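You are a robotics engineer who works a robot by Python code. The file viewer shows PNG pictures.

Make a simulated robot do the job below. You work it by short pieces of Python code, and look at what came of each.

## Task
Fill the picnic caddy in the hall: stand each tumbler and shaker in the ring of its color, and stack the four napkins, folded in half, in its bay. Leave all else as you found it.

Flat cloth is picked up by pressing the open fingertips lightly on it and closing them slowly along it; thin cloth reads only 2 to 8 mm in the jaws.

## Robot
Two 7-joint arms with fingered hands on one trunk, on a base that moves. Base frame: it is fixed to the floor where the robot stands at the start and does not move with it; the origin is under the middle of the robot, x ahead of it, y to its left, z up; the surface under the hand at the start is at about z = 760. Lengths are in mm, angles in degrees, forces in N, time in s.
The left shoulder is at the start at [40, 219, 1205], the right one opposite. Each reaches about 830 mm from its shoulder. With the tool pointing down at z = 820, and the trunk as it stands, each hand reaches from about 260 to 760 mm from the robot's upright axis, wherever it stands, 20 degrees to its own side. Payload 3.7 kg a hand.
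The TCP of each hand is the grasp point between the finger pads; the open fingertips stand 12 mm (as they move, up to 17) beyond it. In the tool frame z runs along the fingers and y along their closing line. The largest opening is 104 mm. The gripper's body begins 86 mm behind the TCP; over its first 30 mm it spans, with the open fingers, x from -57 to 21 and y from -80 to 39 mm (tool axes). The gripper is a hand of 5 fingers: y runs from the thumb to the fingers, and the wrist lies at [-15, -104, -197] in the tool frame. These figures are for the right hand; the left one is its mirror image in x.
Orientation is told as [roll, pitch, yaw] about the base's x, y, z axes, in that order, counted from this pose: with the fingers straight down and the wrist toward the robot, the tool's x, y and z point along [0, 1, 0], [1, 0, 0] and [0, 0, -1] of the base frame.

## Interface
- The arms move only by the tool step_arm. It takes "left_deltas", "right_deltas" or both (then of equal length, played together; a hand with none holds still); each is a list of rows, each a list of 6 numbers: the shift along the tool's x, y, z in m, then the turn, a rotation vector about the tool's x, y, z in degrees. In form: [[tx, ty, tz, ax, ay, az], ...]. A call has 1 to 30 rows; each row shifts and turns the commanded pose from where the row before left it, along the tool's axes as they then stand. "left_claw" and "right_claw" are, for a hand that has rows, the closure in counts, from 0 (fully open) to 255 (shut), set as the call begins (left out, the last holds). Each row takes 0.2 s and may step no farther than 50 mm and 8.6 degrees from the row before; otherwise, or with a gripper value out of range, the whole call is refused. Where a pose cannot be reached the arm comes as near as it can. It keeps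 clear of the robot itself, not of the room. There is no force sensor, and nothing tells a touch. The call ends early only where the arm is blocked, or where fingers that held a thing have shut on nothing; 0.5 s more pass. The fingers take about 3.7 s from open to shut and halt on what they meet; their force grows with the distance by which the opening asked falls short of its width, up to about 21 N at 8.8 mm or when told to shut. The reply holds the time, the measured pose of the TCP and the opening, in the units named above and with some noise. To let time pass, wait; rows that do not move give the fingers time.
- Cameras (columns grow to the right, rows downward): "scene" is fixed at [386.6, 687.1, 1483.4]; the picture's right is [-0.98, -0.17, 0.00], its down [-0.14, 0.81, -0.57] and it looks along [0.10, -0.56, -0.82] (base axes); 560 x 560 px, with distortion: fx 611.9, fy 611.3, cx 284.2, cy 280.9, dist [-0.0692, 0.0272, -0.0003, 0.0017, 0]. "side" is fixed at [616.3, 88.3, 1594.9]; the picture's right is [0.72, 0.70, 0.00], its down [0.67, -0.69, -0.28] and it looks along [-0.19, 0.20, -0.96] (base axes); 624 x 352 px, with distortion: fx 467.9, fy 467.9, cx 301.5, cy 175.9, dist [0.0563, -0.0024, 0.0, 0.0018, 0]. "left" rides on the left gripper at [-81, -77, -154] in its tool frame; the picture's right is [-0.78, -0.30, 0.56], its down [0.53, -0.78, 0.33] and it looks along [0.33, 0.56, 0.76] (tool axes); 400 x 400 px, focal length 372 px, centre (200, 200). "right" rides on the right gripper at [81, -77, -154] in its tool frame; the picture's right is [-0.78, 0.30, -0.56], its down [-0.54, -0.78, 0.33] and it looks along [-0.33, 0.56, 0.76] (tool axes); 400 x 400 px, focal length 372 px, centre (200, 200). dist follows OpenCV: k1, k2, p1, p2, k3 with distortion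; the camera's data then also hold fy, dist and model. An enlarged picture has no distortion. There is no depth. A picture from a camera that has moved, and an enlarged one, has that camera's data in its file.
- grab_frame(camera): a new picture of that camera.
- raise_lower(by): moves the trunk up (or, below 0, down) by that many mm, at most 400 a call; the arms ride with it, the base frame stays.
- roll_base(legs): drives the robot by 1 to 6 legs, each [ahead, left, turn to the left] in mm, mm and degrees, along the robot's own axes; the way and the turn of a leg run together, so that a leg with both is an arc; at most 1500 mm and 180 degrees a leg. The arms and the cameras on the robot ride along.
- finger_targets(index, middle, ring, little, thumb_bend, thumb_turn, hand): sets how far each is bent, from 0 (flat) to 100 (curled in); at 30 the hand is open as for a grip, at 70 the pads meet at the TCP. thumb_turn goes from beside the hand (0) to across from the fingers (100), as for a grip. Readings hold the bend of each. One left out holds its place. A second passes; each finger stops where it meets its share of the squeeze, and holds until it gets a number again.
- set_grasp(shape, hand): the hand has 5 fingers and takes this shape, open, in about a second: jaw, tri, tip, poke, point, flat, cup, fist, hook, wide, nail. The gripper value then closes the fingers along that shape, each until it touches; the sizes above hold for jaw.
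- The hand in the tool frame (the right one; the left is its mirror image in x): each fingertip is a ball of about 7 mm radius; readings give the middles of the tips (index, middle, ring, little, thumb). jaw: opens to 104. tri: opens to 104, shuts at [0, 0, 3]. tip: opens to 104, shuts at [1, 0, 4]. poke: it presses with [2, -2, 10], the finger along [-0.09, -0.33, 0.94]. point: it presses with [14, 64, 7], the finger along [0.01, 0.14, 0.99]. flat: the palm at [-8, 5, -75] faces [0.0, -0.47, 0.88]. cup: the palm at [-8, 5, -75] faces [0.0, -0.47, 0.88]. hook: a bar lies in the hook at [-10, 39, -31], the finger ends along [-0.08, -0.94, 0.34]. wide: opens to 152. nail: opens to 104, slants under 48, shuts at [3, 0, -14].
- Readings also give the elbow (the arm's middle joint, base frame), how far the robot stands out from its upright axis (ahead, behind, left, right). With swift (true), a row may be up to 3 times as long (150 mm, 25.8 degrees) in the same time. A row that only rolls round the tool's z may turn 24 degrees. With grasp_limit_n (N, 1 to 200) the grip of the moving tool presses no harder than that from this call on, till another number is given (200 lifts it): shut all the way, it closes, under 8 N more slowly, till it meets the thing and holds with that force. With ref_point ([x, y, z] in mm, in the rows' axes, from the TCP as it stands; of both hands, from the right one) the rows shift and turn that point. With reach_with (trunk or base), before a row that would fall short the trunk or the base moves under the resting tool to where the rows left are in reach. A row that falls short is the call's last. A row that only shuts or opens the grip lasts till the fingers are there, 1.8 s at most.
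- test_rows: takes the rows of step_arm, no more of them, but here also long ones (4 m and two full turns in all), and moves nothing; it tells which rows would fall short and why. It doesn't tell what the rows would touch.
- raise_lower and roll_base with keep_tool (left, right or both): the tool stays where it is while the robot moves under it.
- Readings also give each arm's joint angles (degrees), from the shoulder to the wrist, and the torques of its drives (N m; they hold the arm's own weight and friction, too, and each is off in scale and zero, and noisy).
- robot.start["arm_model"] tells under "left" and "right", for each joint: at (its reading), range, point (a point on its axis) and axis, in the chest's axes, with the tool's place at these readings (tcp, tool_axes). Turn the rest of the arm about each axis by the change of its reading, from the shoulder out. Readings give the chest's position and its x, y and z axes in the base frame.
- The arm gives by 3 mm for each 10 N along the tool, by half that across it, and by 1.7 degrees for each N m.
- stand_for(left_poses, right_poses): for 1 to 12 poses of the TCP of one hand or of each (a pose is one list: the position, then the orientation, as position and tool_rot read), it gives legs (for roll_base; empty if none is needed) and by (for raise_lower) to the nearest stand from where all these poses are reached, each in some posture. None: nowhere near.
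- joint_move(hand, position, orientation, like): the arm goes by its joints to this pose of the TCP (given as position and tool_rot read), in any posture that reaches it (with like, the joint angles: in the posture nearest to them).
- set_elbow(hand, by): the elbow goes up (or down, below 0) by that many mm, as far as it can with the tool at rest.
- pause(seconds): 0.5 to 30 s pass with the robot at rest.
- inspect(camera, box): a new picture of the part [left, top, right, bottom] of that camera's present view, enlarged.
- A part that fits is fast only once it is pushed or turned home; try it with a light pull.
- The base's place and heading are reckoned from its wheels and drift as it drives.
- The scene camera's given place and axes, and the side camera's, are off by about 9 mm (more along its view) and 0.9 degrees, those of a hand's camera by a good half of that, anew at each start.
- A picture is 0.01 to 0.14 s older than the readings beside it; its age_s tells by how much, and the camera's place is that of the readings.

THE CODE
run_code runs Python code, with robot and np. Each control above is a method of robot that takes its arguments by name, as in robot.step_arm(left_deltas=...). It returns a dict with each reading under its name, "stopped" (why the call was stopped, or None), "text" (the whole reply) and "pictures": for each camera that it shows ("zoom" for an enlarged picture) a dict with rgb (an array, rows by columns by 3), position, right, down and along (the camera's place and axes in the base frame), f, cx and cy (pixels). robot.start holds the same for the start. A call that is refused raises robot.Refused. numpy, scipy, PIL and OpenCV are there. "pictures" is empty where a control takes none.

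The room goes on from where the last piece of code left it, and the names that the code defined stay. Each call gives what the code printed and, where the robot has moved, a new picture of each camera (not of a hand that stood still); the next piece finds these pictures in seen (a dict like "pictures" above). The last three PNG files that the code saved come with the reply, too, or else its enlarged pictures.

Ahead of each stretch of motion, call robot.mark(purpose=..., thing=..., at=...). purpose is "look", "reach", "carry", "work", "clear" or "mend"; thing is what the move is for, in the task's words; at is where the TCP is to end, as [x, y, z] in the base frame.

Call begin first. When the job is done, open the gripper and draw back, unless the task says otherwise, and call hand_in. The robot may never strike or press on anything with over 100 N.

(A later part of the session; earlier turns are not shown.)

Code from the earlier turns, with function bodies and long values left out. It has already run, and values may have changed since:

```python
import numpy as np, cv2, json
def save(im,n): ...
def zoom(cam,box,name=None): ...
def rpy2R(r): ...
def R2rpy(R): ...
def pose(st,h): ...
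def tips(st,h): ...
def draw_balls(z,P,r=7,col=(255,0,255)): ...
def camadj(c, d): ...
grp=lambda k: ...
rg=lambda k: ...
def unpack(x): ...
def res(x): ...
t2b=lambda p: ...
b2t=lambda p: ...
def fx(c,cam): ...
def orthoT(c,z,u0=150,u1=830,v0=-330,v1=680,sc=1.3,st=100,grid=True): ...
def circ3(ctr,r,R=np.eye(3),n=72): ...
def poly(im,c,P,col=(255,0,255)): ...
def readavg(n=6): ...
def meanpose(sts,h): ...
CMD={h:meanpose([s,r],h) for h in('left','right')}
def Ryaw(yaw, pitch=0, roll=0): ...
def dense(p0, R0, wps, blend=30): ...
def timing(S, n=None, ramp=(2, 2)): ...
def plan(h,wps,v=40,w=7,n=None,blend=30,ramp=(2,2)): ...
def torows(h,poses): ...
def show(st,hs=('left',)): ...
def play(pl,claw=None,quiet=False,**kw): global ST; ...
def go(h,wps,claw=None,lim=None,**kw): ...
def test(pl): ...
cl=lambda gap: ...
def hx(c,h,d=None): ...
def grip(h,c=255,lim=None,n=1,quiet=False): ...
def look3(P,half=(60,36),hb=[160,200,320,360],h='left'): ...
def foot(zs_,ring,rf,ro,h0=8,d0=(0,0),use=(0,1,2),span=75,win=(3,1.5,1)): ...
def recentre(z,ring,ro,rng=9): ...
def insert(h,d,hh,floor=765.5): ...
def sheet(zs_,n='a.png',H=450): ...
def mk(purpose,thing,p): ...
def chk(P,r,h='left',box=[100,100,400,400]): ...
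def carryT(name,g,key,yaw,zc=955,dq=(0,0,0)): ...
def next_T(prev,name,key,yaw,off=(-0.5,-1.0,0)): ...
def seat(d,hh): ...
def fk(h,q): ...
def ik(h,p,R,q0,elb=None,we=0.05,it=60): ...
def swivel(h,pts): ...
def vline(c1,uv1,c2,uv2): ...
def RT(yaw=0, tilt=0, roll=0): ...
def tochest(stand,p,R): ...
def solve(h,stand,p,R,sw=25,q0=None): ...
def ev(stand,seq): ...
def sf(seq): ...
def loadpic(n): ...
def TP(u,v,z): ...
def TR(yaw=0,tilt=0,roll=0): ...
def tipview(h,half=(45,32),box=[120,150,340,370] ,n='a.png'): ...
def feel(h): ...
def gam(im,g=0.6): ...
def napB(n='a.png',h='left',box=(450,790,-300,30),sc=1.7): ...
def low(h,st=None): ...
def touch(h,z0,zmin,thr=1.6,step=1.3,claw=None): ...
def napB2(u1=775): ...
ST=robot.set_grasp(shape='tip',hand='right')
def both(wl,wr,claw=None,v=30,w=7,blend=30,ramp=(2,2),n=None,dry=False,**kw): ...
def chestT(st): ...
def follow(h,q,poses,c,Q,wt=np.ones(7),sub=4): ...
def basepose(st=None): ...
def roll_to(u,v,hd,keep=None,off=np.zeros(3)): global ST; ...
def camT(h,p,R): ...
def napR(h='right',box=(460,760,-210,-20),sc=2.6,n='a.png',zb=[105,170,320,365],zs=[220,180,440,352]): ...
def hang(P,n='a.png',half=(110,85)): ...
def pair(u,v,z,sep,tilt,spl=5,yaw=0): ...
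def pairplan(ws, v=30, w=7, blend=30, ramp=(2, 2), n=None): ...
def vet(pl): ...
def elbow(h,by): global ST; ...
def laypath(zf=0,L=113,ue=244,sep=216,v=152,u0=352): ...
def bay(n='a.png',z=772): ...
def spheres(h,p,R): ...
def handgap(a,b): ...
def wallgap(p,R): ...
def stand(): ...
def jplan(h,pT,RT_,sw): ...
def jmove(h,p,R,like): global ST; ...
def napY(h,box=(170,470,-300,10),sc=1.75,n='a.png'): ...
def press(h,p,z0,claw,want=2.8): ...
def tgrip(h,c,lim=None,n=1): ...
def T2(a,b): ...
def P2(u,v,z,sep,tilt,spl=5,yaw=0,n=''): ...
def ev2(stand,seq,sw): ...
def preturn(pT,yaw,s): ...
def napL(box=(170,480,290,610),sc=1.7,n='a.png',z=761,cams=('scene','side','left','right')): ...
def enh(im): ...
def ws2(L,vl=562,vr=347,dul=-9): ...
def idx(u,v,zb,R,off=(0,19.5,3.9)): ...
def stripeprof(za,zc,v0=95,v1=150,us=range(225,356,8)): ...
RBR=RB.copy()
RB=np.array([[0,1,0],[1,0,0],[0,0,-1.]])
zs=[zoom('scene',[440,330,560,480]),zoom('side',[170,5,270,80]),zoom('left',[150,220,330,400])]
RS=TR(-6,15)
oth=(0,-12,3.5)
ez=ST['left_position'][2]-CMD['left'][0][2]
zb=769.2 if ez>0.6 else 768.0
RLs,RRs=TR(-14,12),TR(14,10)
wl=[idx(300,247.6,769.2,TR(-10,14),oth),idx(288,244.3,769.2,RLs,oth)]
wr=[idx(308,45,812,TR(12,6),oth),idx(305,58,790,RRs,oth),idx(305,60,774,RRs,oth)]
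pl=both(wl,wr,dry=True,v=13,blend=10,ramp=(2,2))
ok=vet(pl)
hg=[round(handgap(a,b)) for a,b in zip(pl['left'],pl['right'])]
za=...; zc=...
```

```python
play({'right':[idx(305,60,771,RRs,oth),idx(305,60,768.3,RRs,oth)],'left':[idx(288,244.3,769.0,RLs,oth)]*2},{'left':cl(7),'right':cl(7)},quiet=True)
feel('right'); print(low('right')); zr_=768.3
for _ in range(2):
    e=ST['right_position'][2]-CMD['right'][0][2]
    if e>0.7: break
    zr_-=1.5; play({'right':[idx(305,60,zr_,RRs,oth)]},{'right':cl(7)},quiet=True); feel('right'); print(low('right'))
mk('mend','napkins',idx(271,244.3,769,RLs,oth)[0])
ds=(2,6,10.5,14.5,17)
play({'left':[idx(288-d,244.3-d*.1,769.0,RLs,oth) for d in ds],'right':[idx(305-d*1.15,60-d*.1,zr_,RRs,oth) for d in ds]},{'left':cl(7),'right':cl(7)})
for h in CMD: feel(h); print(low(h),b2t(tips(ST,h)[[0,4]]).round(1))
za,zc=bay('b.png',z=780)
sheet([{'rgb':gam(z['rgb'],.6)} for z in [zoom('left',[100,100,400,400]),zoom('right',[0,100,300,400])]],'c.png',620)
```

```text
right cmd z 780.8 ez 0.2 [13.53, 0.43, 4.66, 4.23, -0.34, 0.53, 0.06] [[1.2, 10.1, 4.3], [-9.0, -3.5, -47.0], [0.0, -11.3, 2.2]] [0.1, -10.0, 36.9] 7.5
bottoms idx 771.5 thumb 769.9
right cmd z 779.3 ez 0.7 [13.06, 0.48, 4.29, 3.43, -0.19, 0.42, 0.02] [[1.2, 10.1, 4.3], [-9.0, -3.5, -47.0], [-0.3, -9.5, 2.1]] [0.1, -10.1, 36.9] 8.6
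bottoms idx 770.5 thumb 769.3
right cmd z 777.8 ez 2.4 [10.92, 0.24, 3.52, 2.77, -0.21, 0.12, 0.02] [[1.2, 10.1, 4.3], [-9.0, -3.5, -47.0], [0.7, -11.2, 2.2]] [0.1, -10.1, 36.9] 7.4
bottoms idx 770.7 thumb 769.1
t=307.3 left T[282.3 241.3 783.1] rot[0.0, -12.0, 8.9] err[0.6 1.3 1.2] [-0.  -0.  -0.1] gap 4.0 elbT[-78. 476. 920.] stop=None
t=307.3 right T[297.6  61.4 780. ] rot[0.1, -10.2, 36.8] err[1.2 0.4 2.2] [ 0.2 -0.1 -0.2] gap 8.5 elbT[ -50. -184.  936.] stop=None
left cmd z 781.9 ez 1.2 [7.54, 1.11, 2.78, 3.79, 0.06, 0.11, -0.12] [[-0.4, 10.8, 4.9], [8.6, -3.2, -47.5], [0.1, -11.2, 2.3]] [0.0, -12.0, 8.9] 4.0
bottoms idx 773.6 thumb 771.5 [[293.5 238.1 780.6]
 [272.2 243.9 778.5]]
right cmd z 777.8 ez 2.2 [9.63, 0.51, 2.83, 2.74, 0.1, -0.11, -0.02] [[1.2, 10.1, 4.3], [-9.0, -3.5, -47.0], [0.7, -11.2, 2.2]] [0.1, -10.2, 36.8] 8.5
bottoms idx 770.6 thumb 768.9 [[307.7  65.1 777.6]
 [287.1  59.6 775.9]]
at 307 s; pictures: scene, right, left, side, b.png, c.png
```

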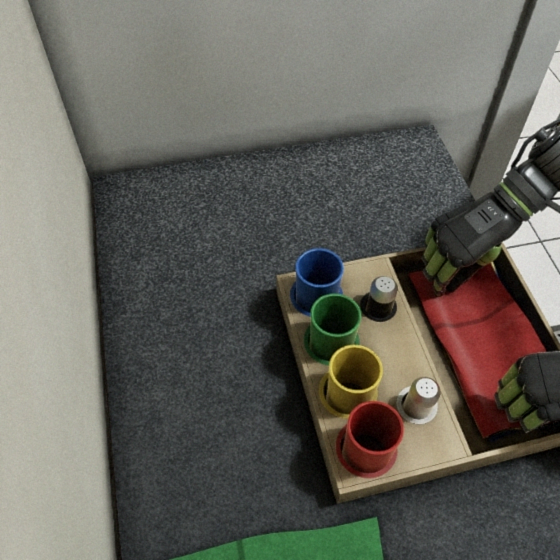

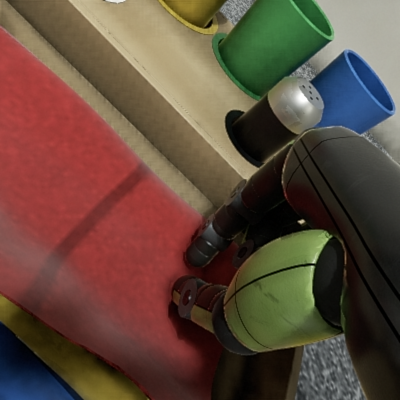

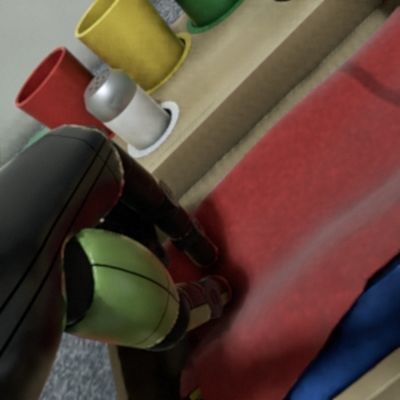

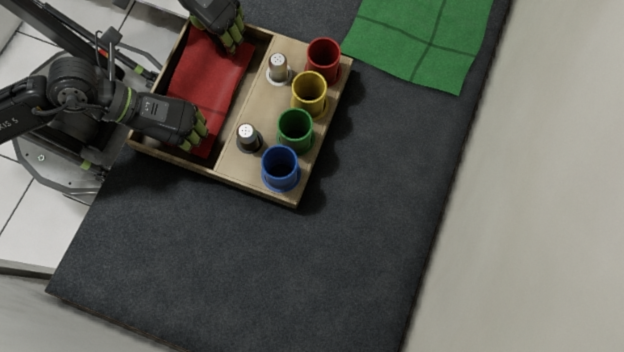

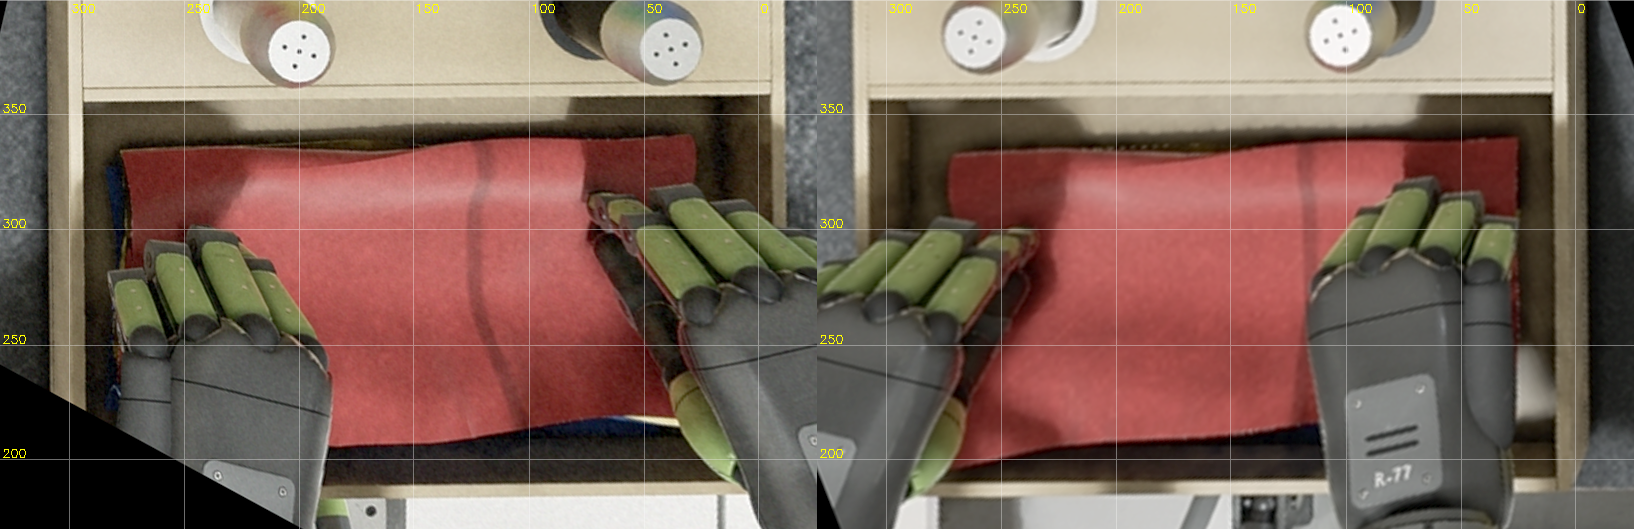

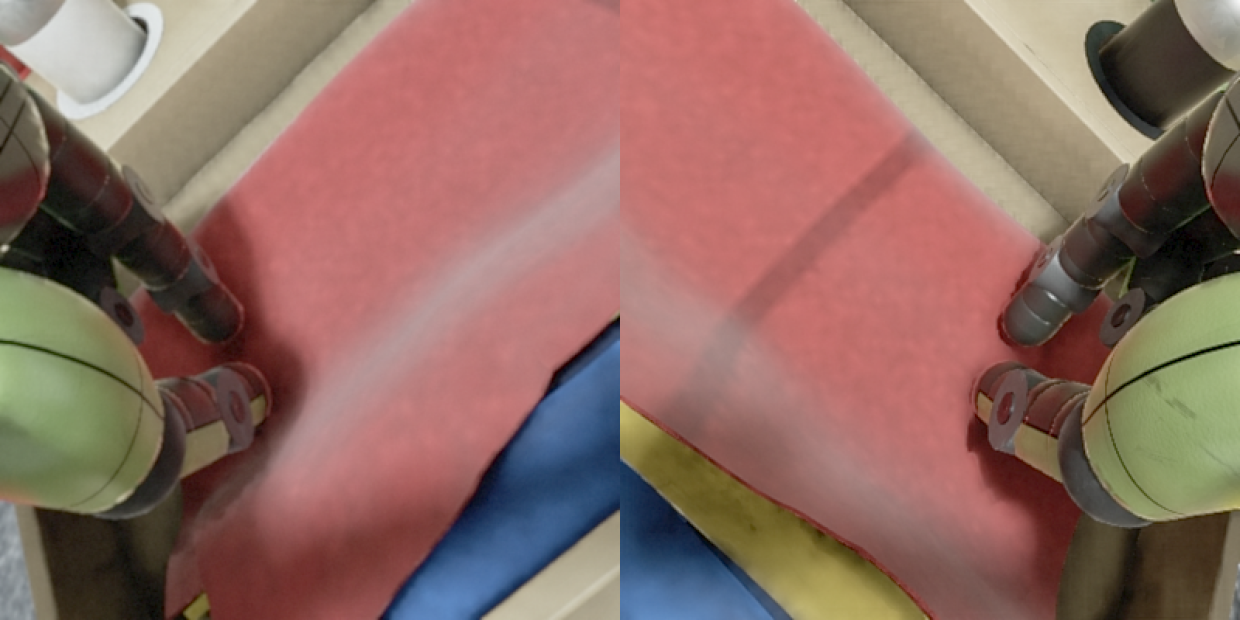

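```python
RL=TR(-6,3); pL,pR=b2t(CMD['left'][0]),b2t(CMD['right'][0])
wl=[(TP(pL[0]+2,pL[1],803),TR(-12,9)),(TP(312,253,812),TR(-8,4)),(TP(319.5,255,800),RL)]
wr=[(TP(pR[0],pR[1]-3,808),TR(12,8)),(TP(290,25,840),TR(8,5))]
pl=both(wl,wr,dry=True,v=11,blend=10,ramp=(2,1)); ok=vet(pl); hg=[round(handgap(a,b)) for a,b in zip(pl['left'],pl['right'])]; print(hg)
if ok and min(hg)>=10:
    mk('reach','red napkin',TP(319.5,255,784))
    n0=2
    play({h:pl[h][:n0] for h in pl},{'left':cl(7),'right':cl(7)},quiet=True) if False else None
    play(pl,{'left':cl(28),'right':cl(7)})
    feel('left'); print(low('left'),b2t(tips(ST,'left')[[0,4]]).round(1))
    za,zc=bay('b.png',z=780)
    sheet([{'rgb':gam(z['rgb'],.6)} for z in [zoom('scene',[440,370,560,480]),zoom('side',[170,5,280,80]),zoom('left',[100,150,350,400])]],'c.png',520)
```

```text
left elbow v [474, 472, 470, 467, 463, 460, 456, 452, 450] end [-26. 450. 932.] minz 920.0 margin 39 j4
right elbow v [-185, -185, -185, -186, -189, -192, -196, -200, -202] end [ -33. -202.  950.] minz 935.0 margin 35 j4
sep [179.8, 180.5, 181.8, 186.6, 195.8, 206.7, 218.0, 229.0, 235.3] cam 68.0
['every row is in reach']
[30, 27, 24, 24, 28, 36, 45, 55, 61]
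t=309.4 left T[320.6 255.9 799.4] rot[-0.1, -2.8, 17.1] err[ 1.1  0.9 -0.6] [-0.2  0.2  0.1] gap 30.4 elbT[-26. 450. 931.] stop=None
t=309.4 right T[290.2  25.1 839. ] rot[0.0, -4.9, 31.1] err[ 0.2  0.1 -1. ] [-0.1  0.1  0.1] gap 8.2 elbT[ -34. -203.  952.] stop=None
left cmd z 800.0 ez -0.6 [11.67, -0.45, 4.09, 5.24, -0.53, 0.76, -0.04] [[-0.5, 20.9, 3.9], [8.6, -3.2, -47.5], [0.0, -21.9, 3.0]] [-0.1, -2.8, 17.1] 30.4
bottoms idx 789.5 thumb 788.3 [[341.5 253.2 796.5]
 [299.  258.1 795.3]]
at 309 s; pictures: scene, right, left, side, b.png, c.png
```

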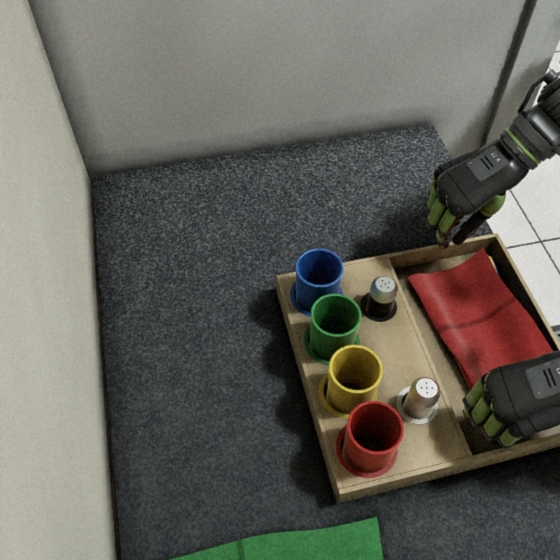

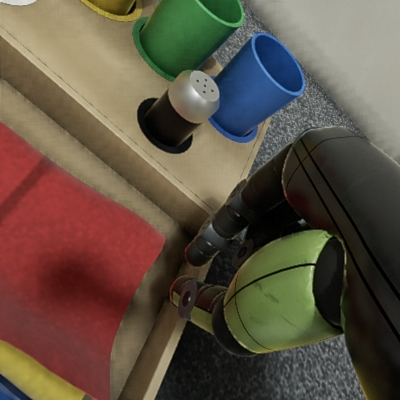

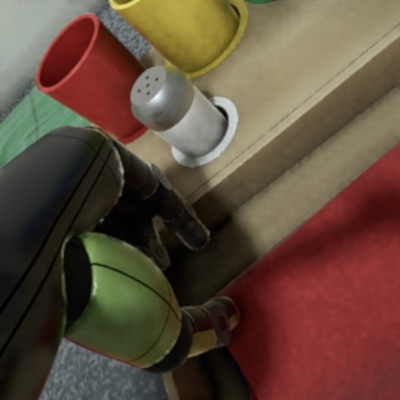

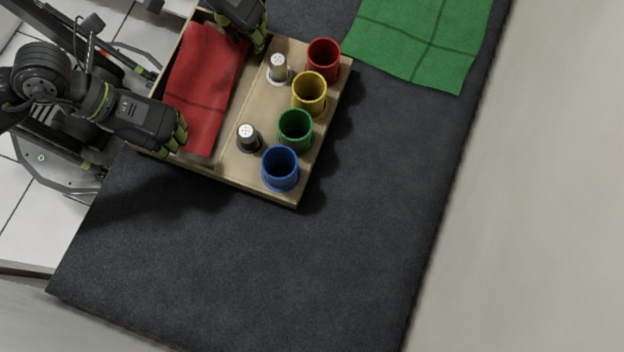

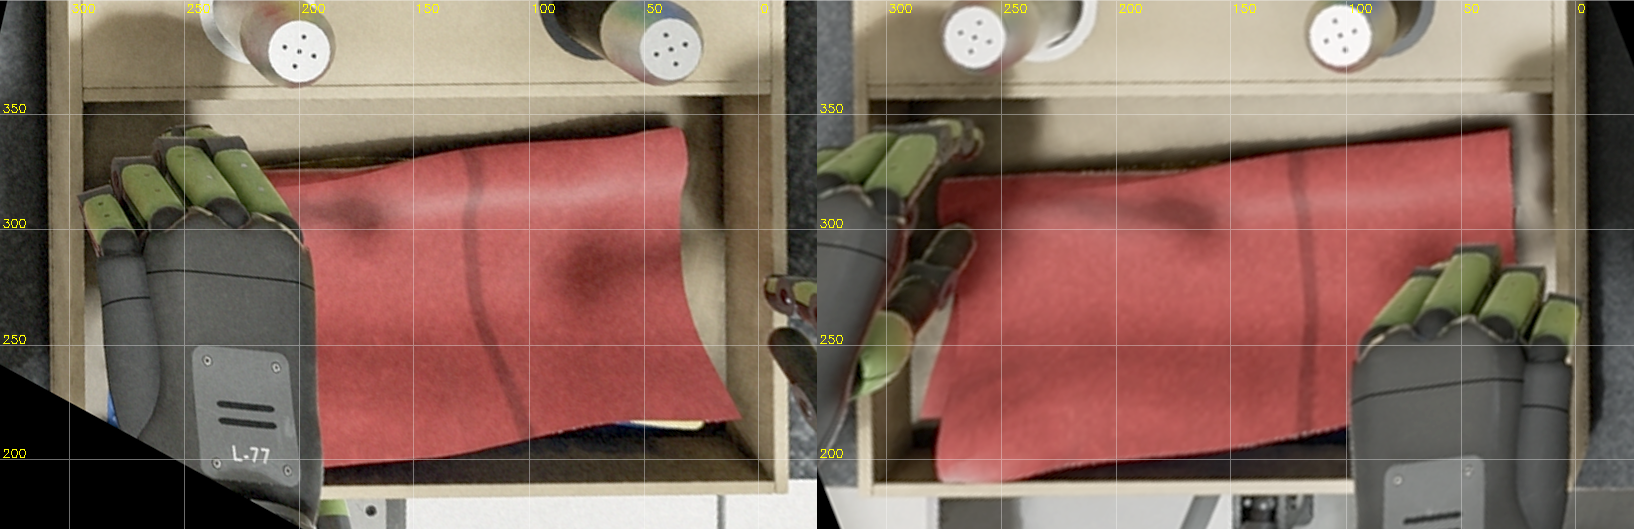

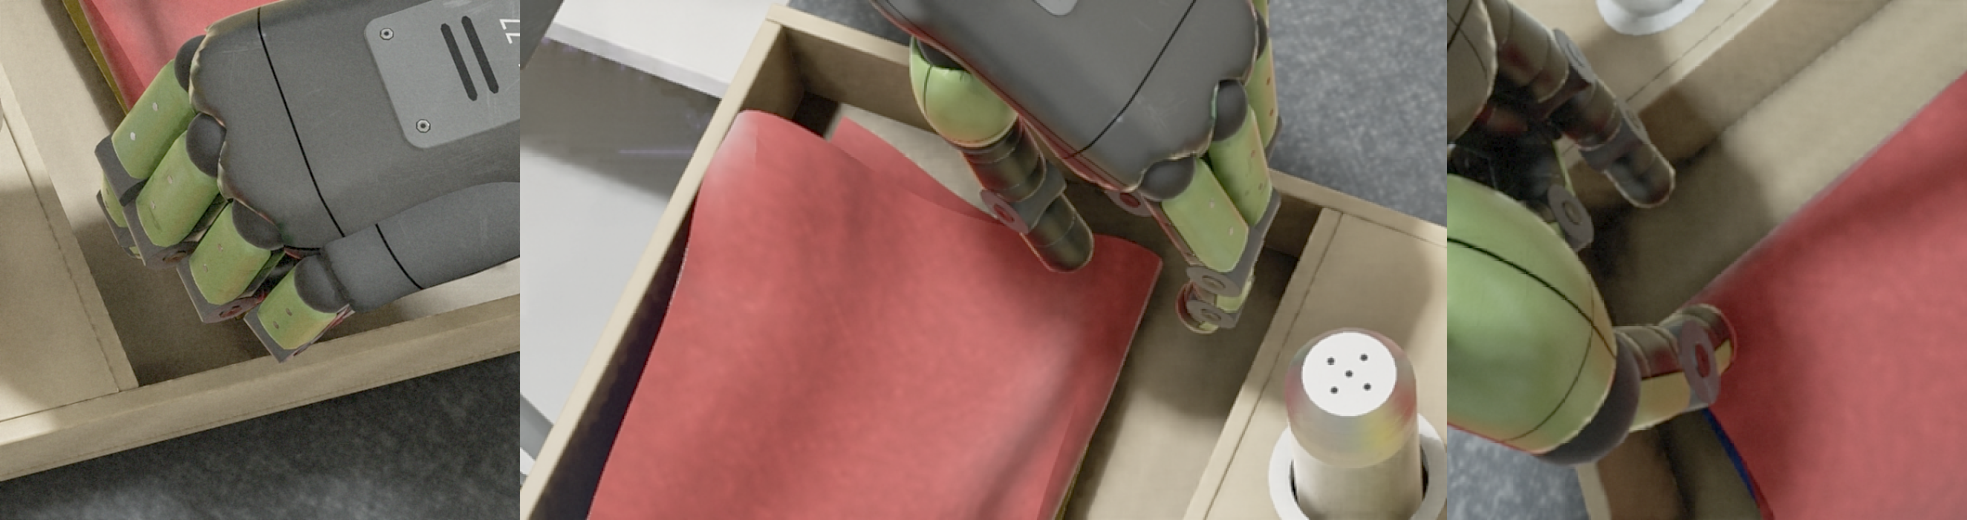

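```python
za,zc=bay('a.png',780)
o=napL(box=(160,400,150,330),sc=2.5,n='b.png',z=780)
sheet([{'rgb':gam(o[c]['rgb'],.7)} for c in ('scene','side')],'c.png',600)
```

```text
at 309 s; pictures: a.png, b.png, c.png
```

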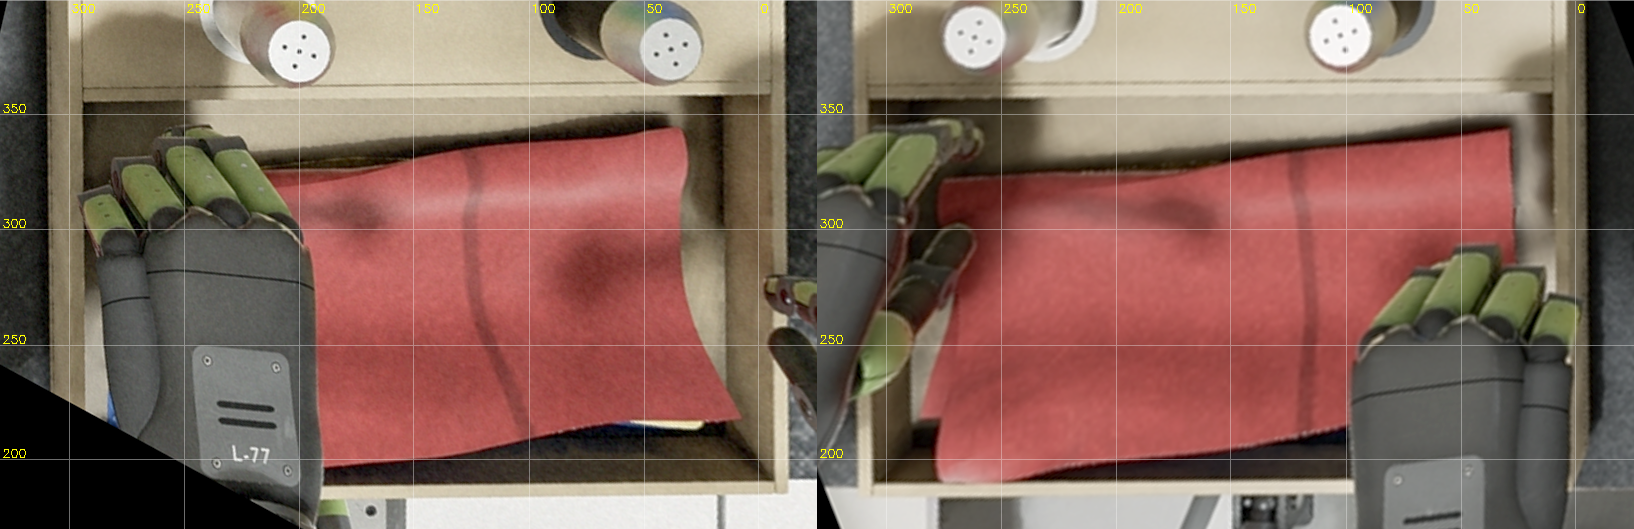

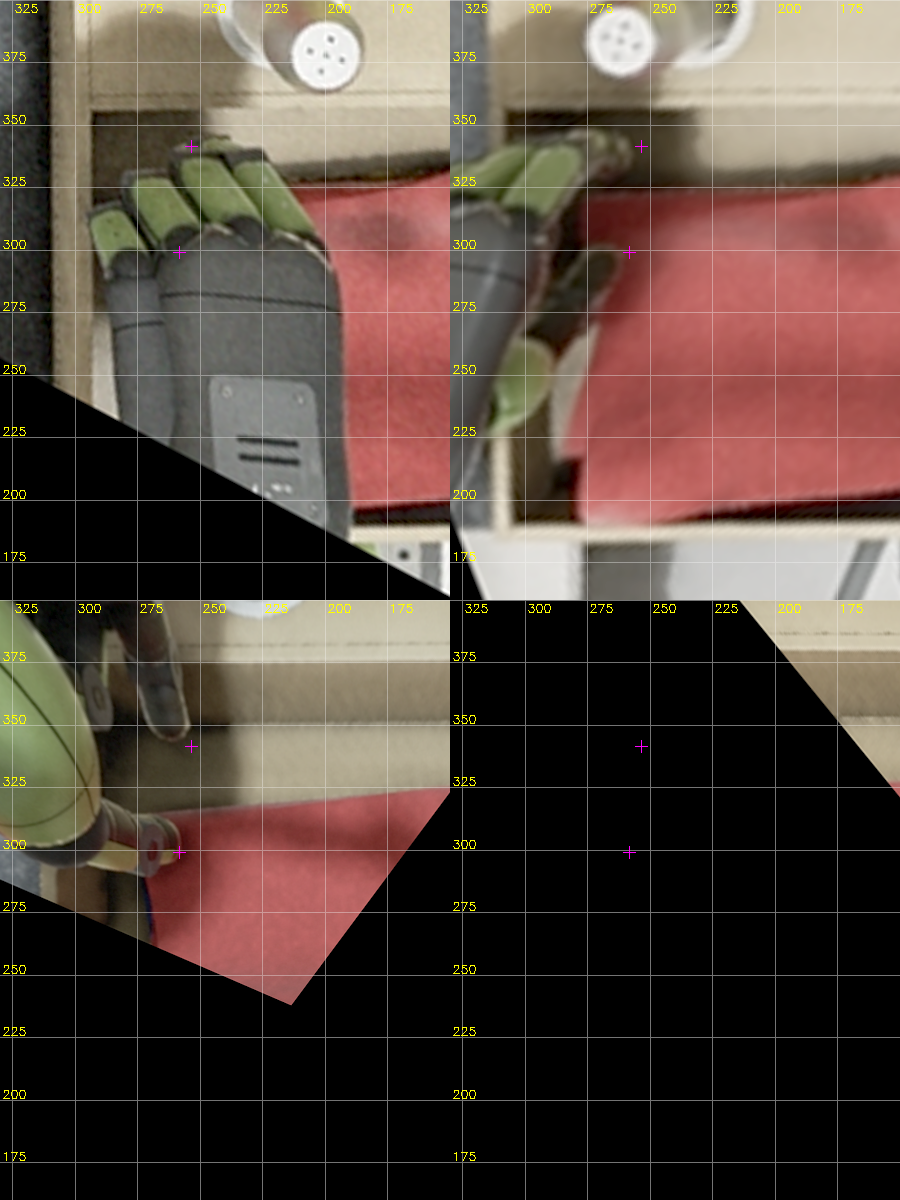

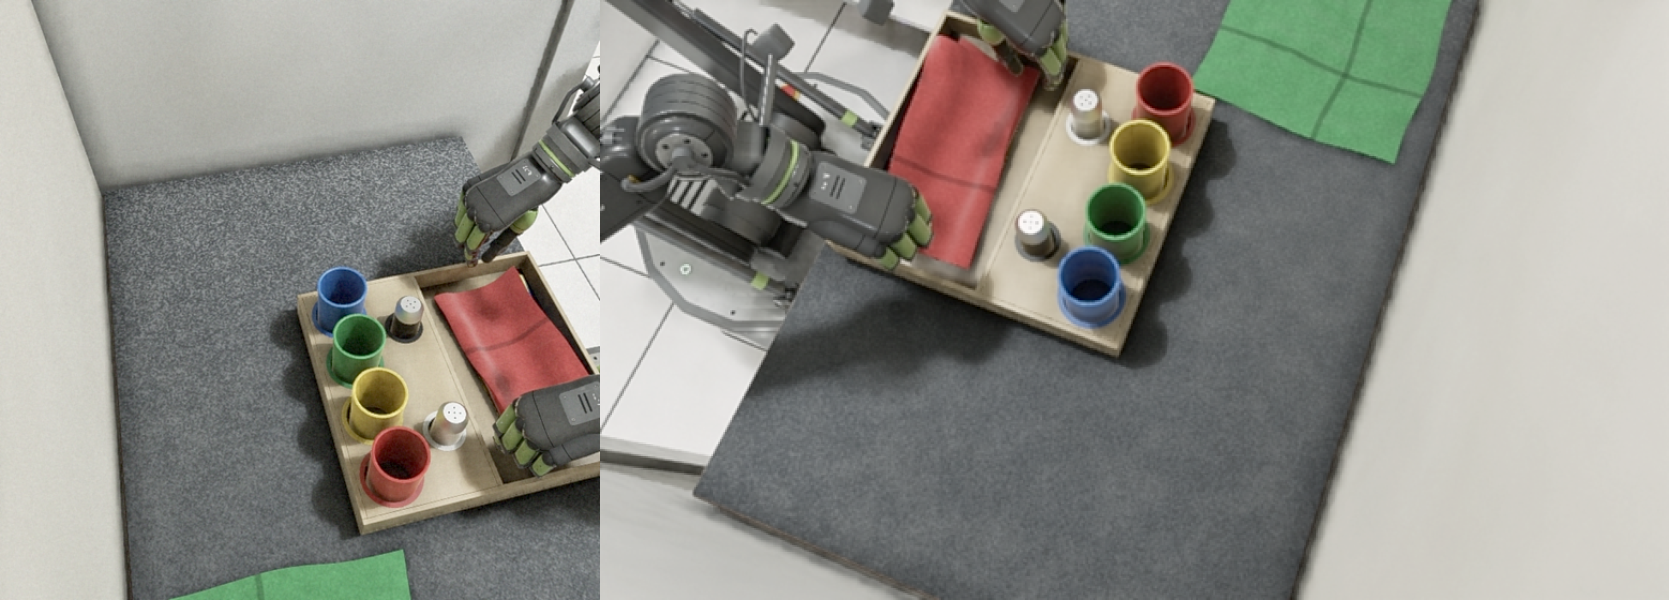

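```python
zl=hx(zoom('left',[100,130,400,400]),'left'); zs=fx(zoom('side',[150,0,290,80]),'side')
T=tips(ST,'left')[[0,1,4]]
print(b2t(T).round(1))
save(gam(draw_balls(zl,T),.7),'a.png'); save(gam(draw_balls(zs,T),.7),'b.png')
print(zl['rgb'].shape,zs['rgb'].shape)
zr=hx(zoom('right',[0,0,400,400]),'right'); save(gam(zr['rgb'],.7),'c.png')
```

```text
[[341.5 253.2 796.5]
 [316.  265.1 846.7]
 [299.  258.1 795.3]]
(400, 400, 3) (350, 624, 3)
at 309 s; pictures: a.png, b.png, c.png
```

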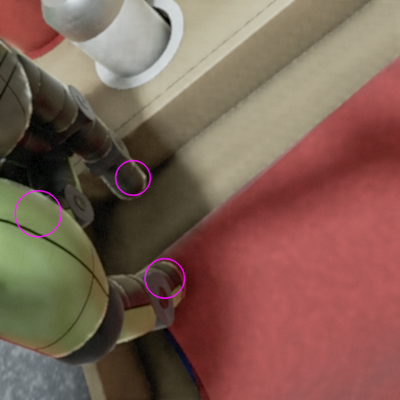

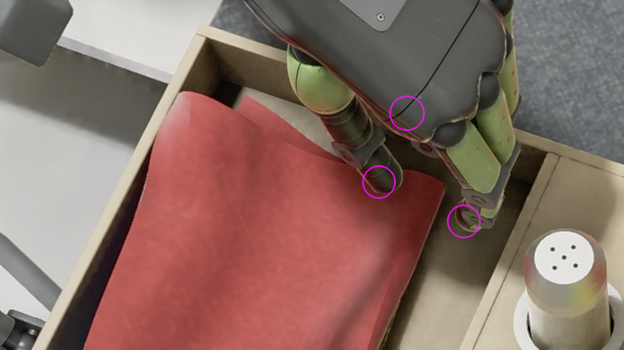

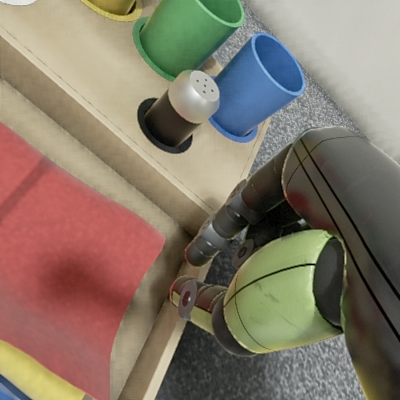

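```python
R=TR(-4,3); p=TP(312,256,783.3)
mk('mend','red napkin',p)
go('left',[(p,R)],v=8,w=3)
feel('left'); print(low('left'), b2t(tips(ST,'left')[[0,4]]).round(1))
zl=hx(zoom('left',[100,130,400,400]),'left'); zs=fx(zoom('side',[150,0,290,80]),'side')
T=tips(ST,'left')[[0,4]]
sheet([{'rgb':gam(draw_balls(z,T),.7)} for z in (zl,zs)],'a.png',560)
```

```text
t=310.7 left T[313.2 257.3 783. ] rot[-0.1, -3.0, 18.7] err[ 1.2  1.3 -0.3] [-0.1 -0.  -0.3] gap 30.4 elbT[-36. 451. 927.] stop=None
left cmd z 783.3 ez -0.3 [11.22, -0.84, 3.93, 4.97, -0.47, 0.55, -0.11] [[-0.5, 20.9, 3.9], [8.6, -3.2, -47.5], [0.0, -21.9, 3.0]] [-0.1, -3.0, 18.7] 30.4
bottoms idx 773.2 thumb 771.9 [[334.2 255.2 780.2]
 [291.6 258.9 778.9]]
at 311 s; pictures: scene, left, side, a.png
```

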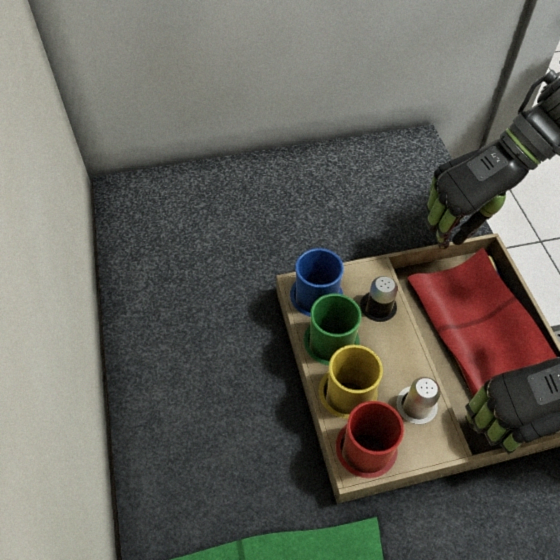

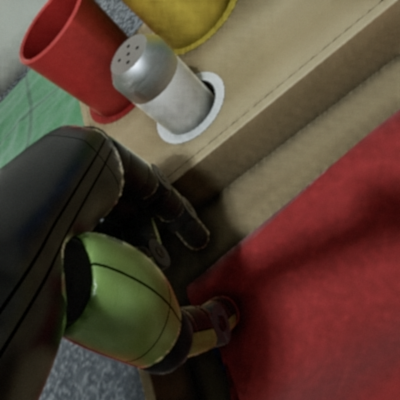

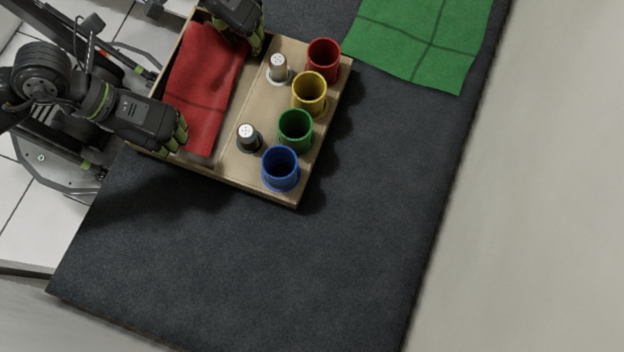

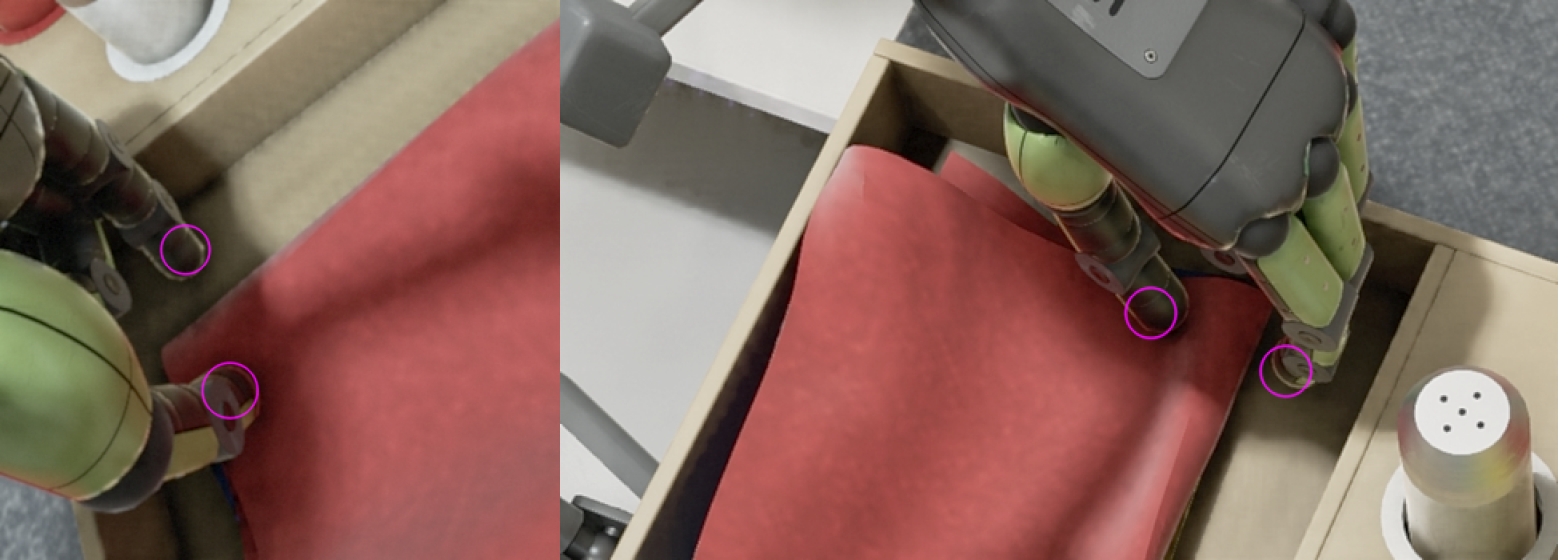

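```python
tgrip('left',255,7,n=6)
zl=hx(zoom('left',[100,130,400,400]),'left'); zs=fx(zoom('side',[150,0,290,80]),'side')
T=tips(ST,'left')[[0,4]]; print(b2t(T).round(1))
sheet([{'rgb':gam(draw_balls(z,T),.7)} for z in (zl,zs)],'a.png',560)
```

```text
t=313.7 left T[313.  257.2 782.8] rot[-0.1, -2.9, 18.7] err[ 1.   1.2 -0.5] [-0.1  0.1 -0.3] gap 0.0 elbT[-36. 451. 927.] stop=None
left cmd z 783.3 ez -0.5 [11.61, -0.23, 4.3, 5.13, -0.48, 0.64, -0.13] [[-2.1, 2.8, 4.0], [9.9, -3.1, -57.5], [0.5, -5.9, 2.2]] [-0.1, -2.9, 18.7] 0.0
bottoms idx 772.0 thumb 773.3
[[315.8 254.8 779. ]
 [307.2 258.1 780.3]]
at 314 s; pictures: scene, left, side, a.png
```

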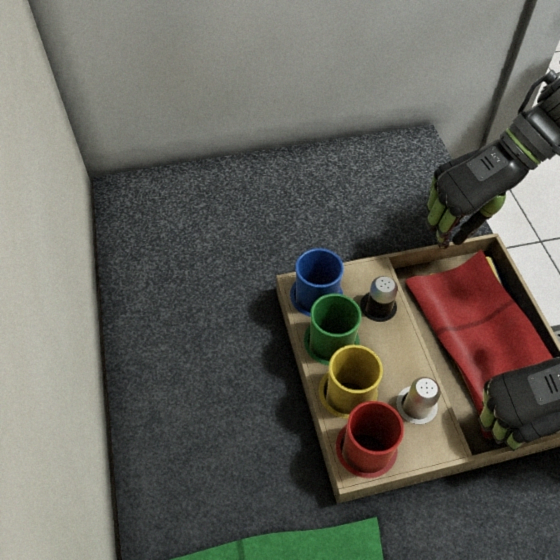

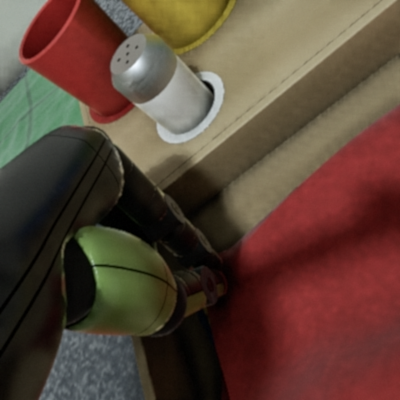

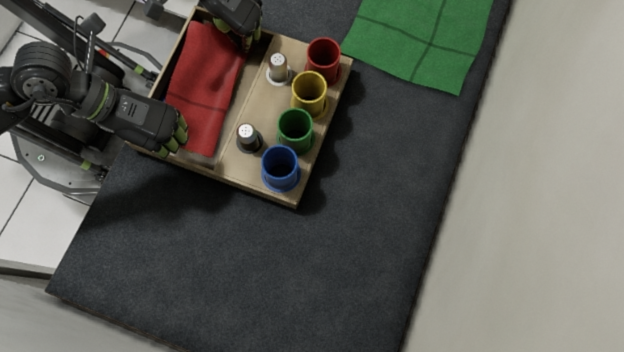

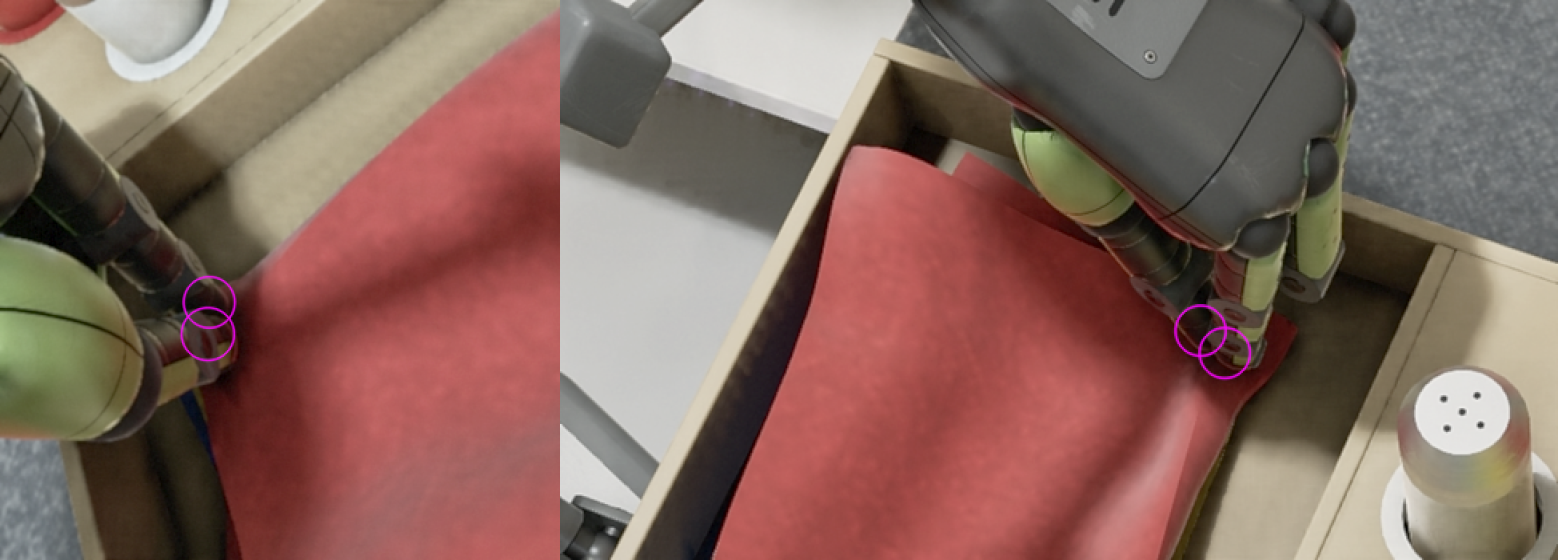

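```python
R=TR(-4,5); p=TP(316,256,810)
mk('mend','red napkin',p)
go('left',[(TP(312,256,792),TR(-4,3)),(p,R)],v=8,w=3,blend=8)
feel('left')
zl=hx(zoom('left',[100,130,400,400]),'left'); zs=fx(zoom('side',[150,0,290,80]),'side')
T=tips(ST,'left')[[0,4]]; print(b2t(T).round(1))
sheet([{'rgb':gam(draw_balls(z,T),.7)} for z in (zl,zs)],'a.png',560)
```

```text
t=315.2 left T[316.7 256.5 809.5] rot[0.1, -4.8, 19.1] err[ 0.7  0.5 -0.5] [0.  0.2 0.1] gap 0.0 elbT[-32. 452. 929.] stop=None
left cmd z 810.0 ez -0.5 [11.91, 0.11, 4.27, 5.38, -0.47, 0.63, -0.08] [[-2.2, 4.4, 4.4], [9.6, -4.8, -54.1], [0.5, -5.9, 2.2]] [0.1, -4.8, 19.1] 0.0
[[321.3 253.9 805.5]
 [311.  257.3 806.8]]
at 315 s; pictures: scene, left, side, a.png
```

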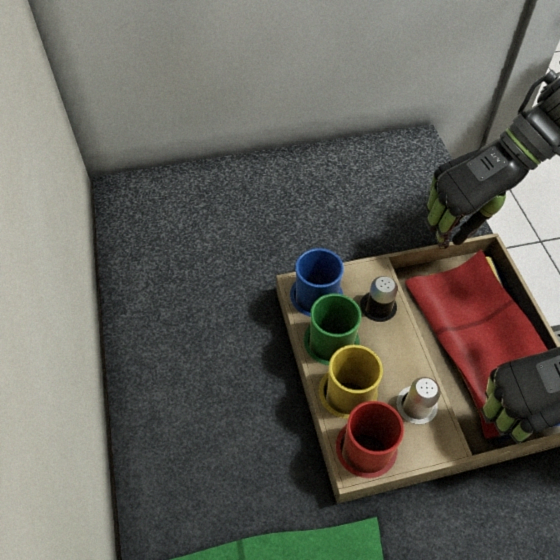

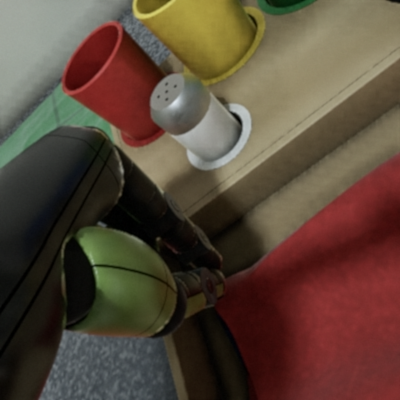

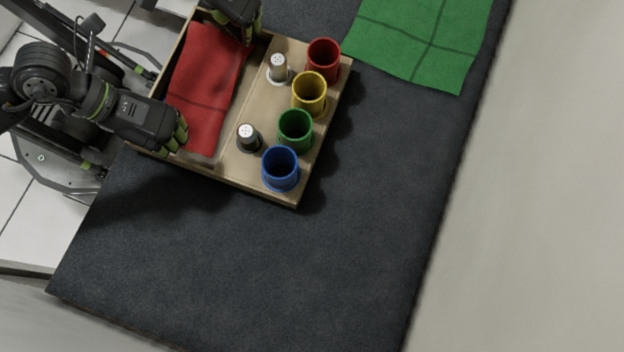

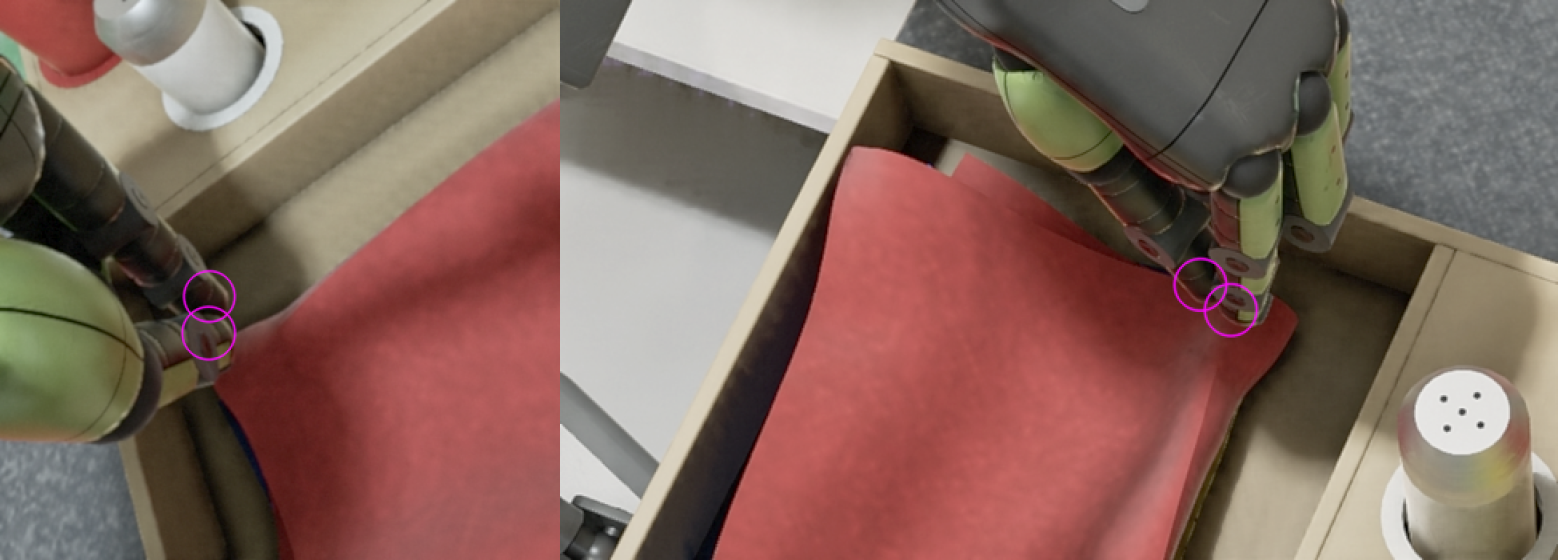

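```python
R=TR(-18,3); p=TP(258,266,835)
mk('mend','red napkin',p)
pl={'left':plan('left',[(TP(300,260,828),TR(-8,4)),(p,R)],v=16,w=4,blend=15)}
if vet(pl): play(pl,{'left':cl(36)},grasp_limit_n=200)
feel('left')
zl=hx(zoom('left',[130,130,400,400]),'left'); zs=fx(zoom('side',[150,0,290,80]),'side')
T=tips(ST,'left')[[0,4]]; print(b2t(T).round(1))
sheet([{'rgb':gam(draw_balls(z,T),.7)} for z in (zl,zs)],'a.png',560)
```

```text
left elbow v [454, 461, 469, 480, 491, 499, 503] end [-55. 503. 939.] minz 930.0 margin 30 j4
['every row is in reach']
t=317.1 left T[258.5 267.8 834.4] rot[0.1, -2.8, 5.0] err[ 0.5  1.8 -0.6] [0.1 0.2 0. ] gap 38.1 elbT[-55. 501. 938.] stop=None
left cmd z 835.0 ez -0.6 [10.79, 0.71, 4.58, 4.61, -0.42, 0.77, -0.11] [[-0.6, 26.3, 4.1], [9.2, -3.3, -47.5], [0.8, -26.5, 2.1]] [0.1, -2.8, 5.0] 38.1
[[283.5 259.  831.6]
 [233.7 276.7 831. ]]
at 317 s; pictures: scene, left, side, a.png
```

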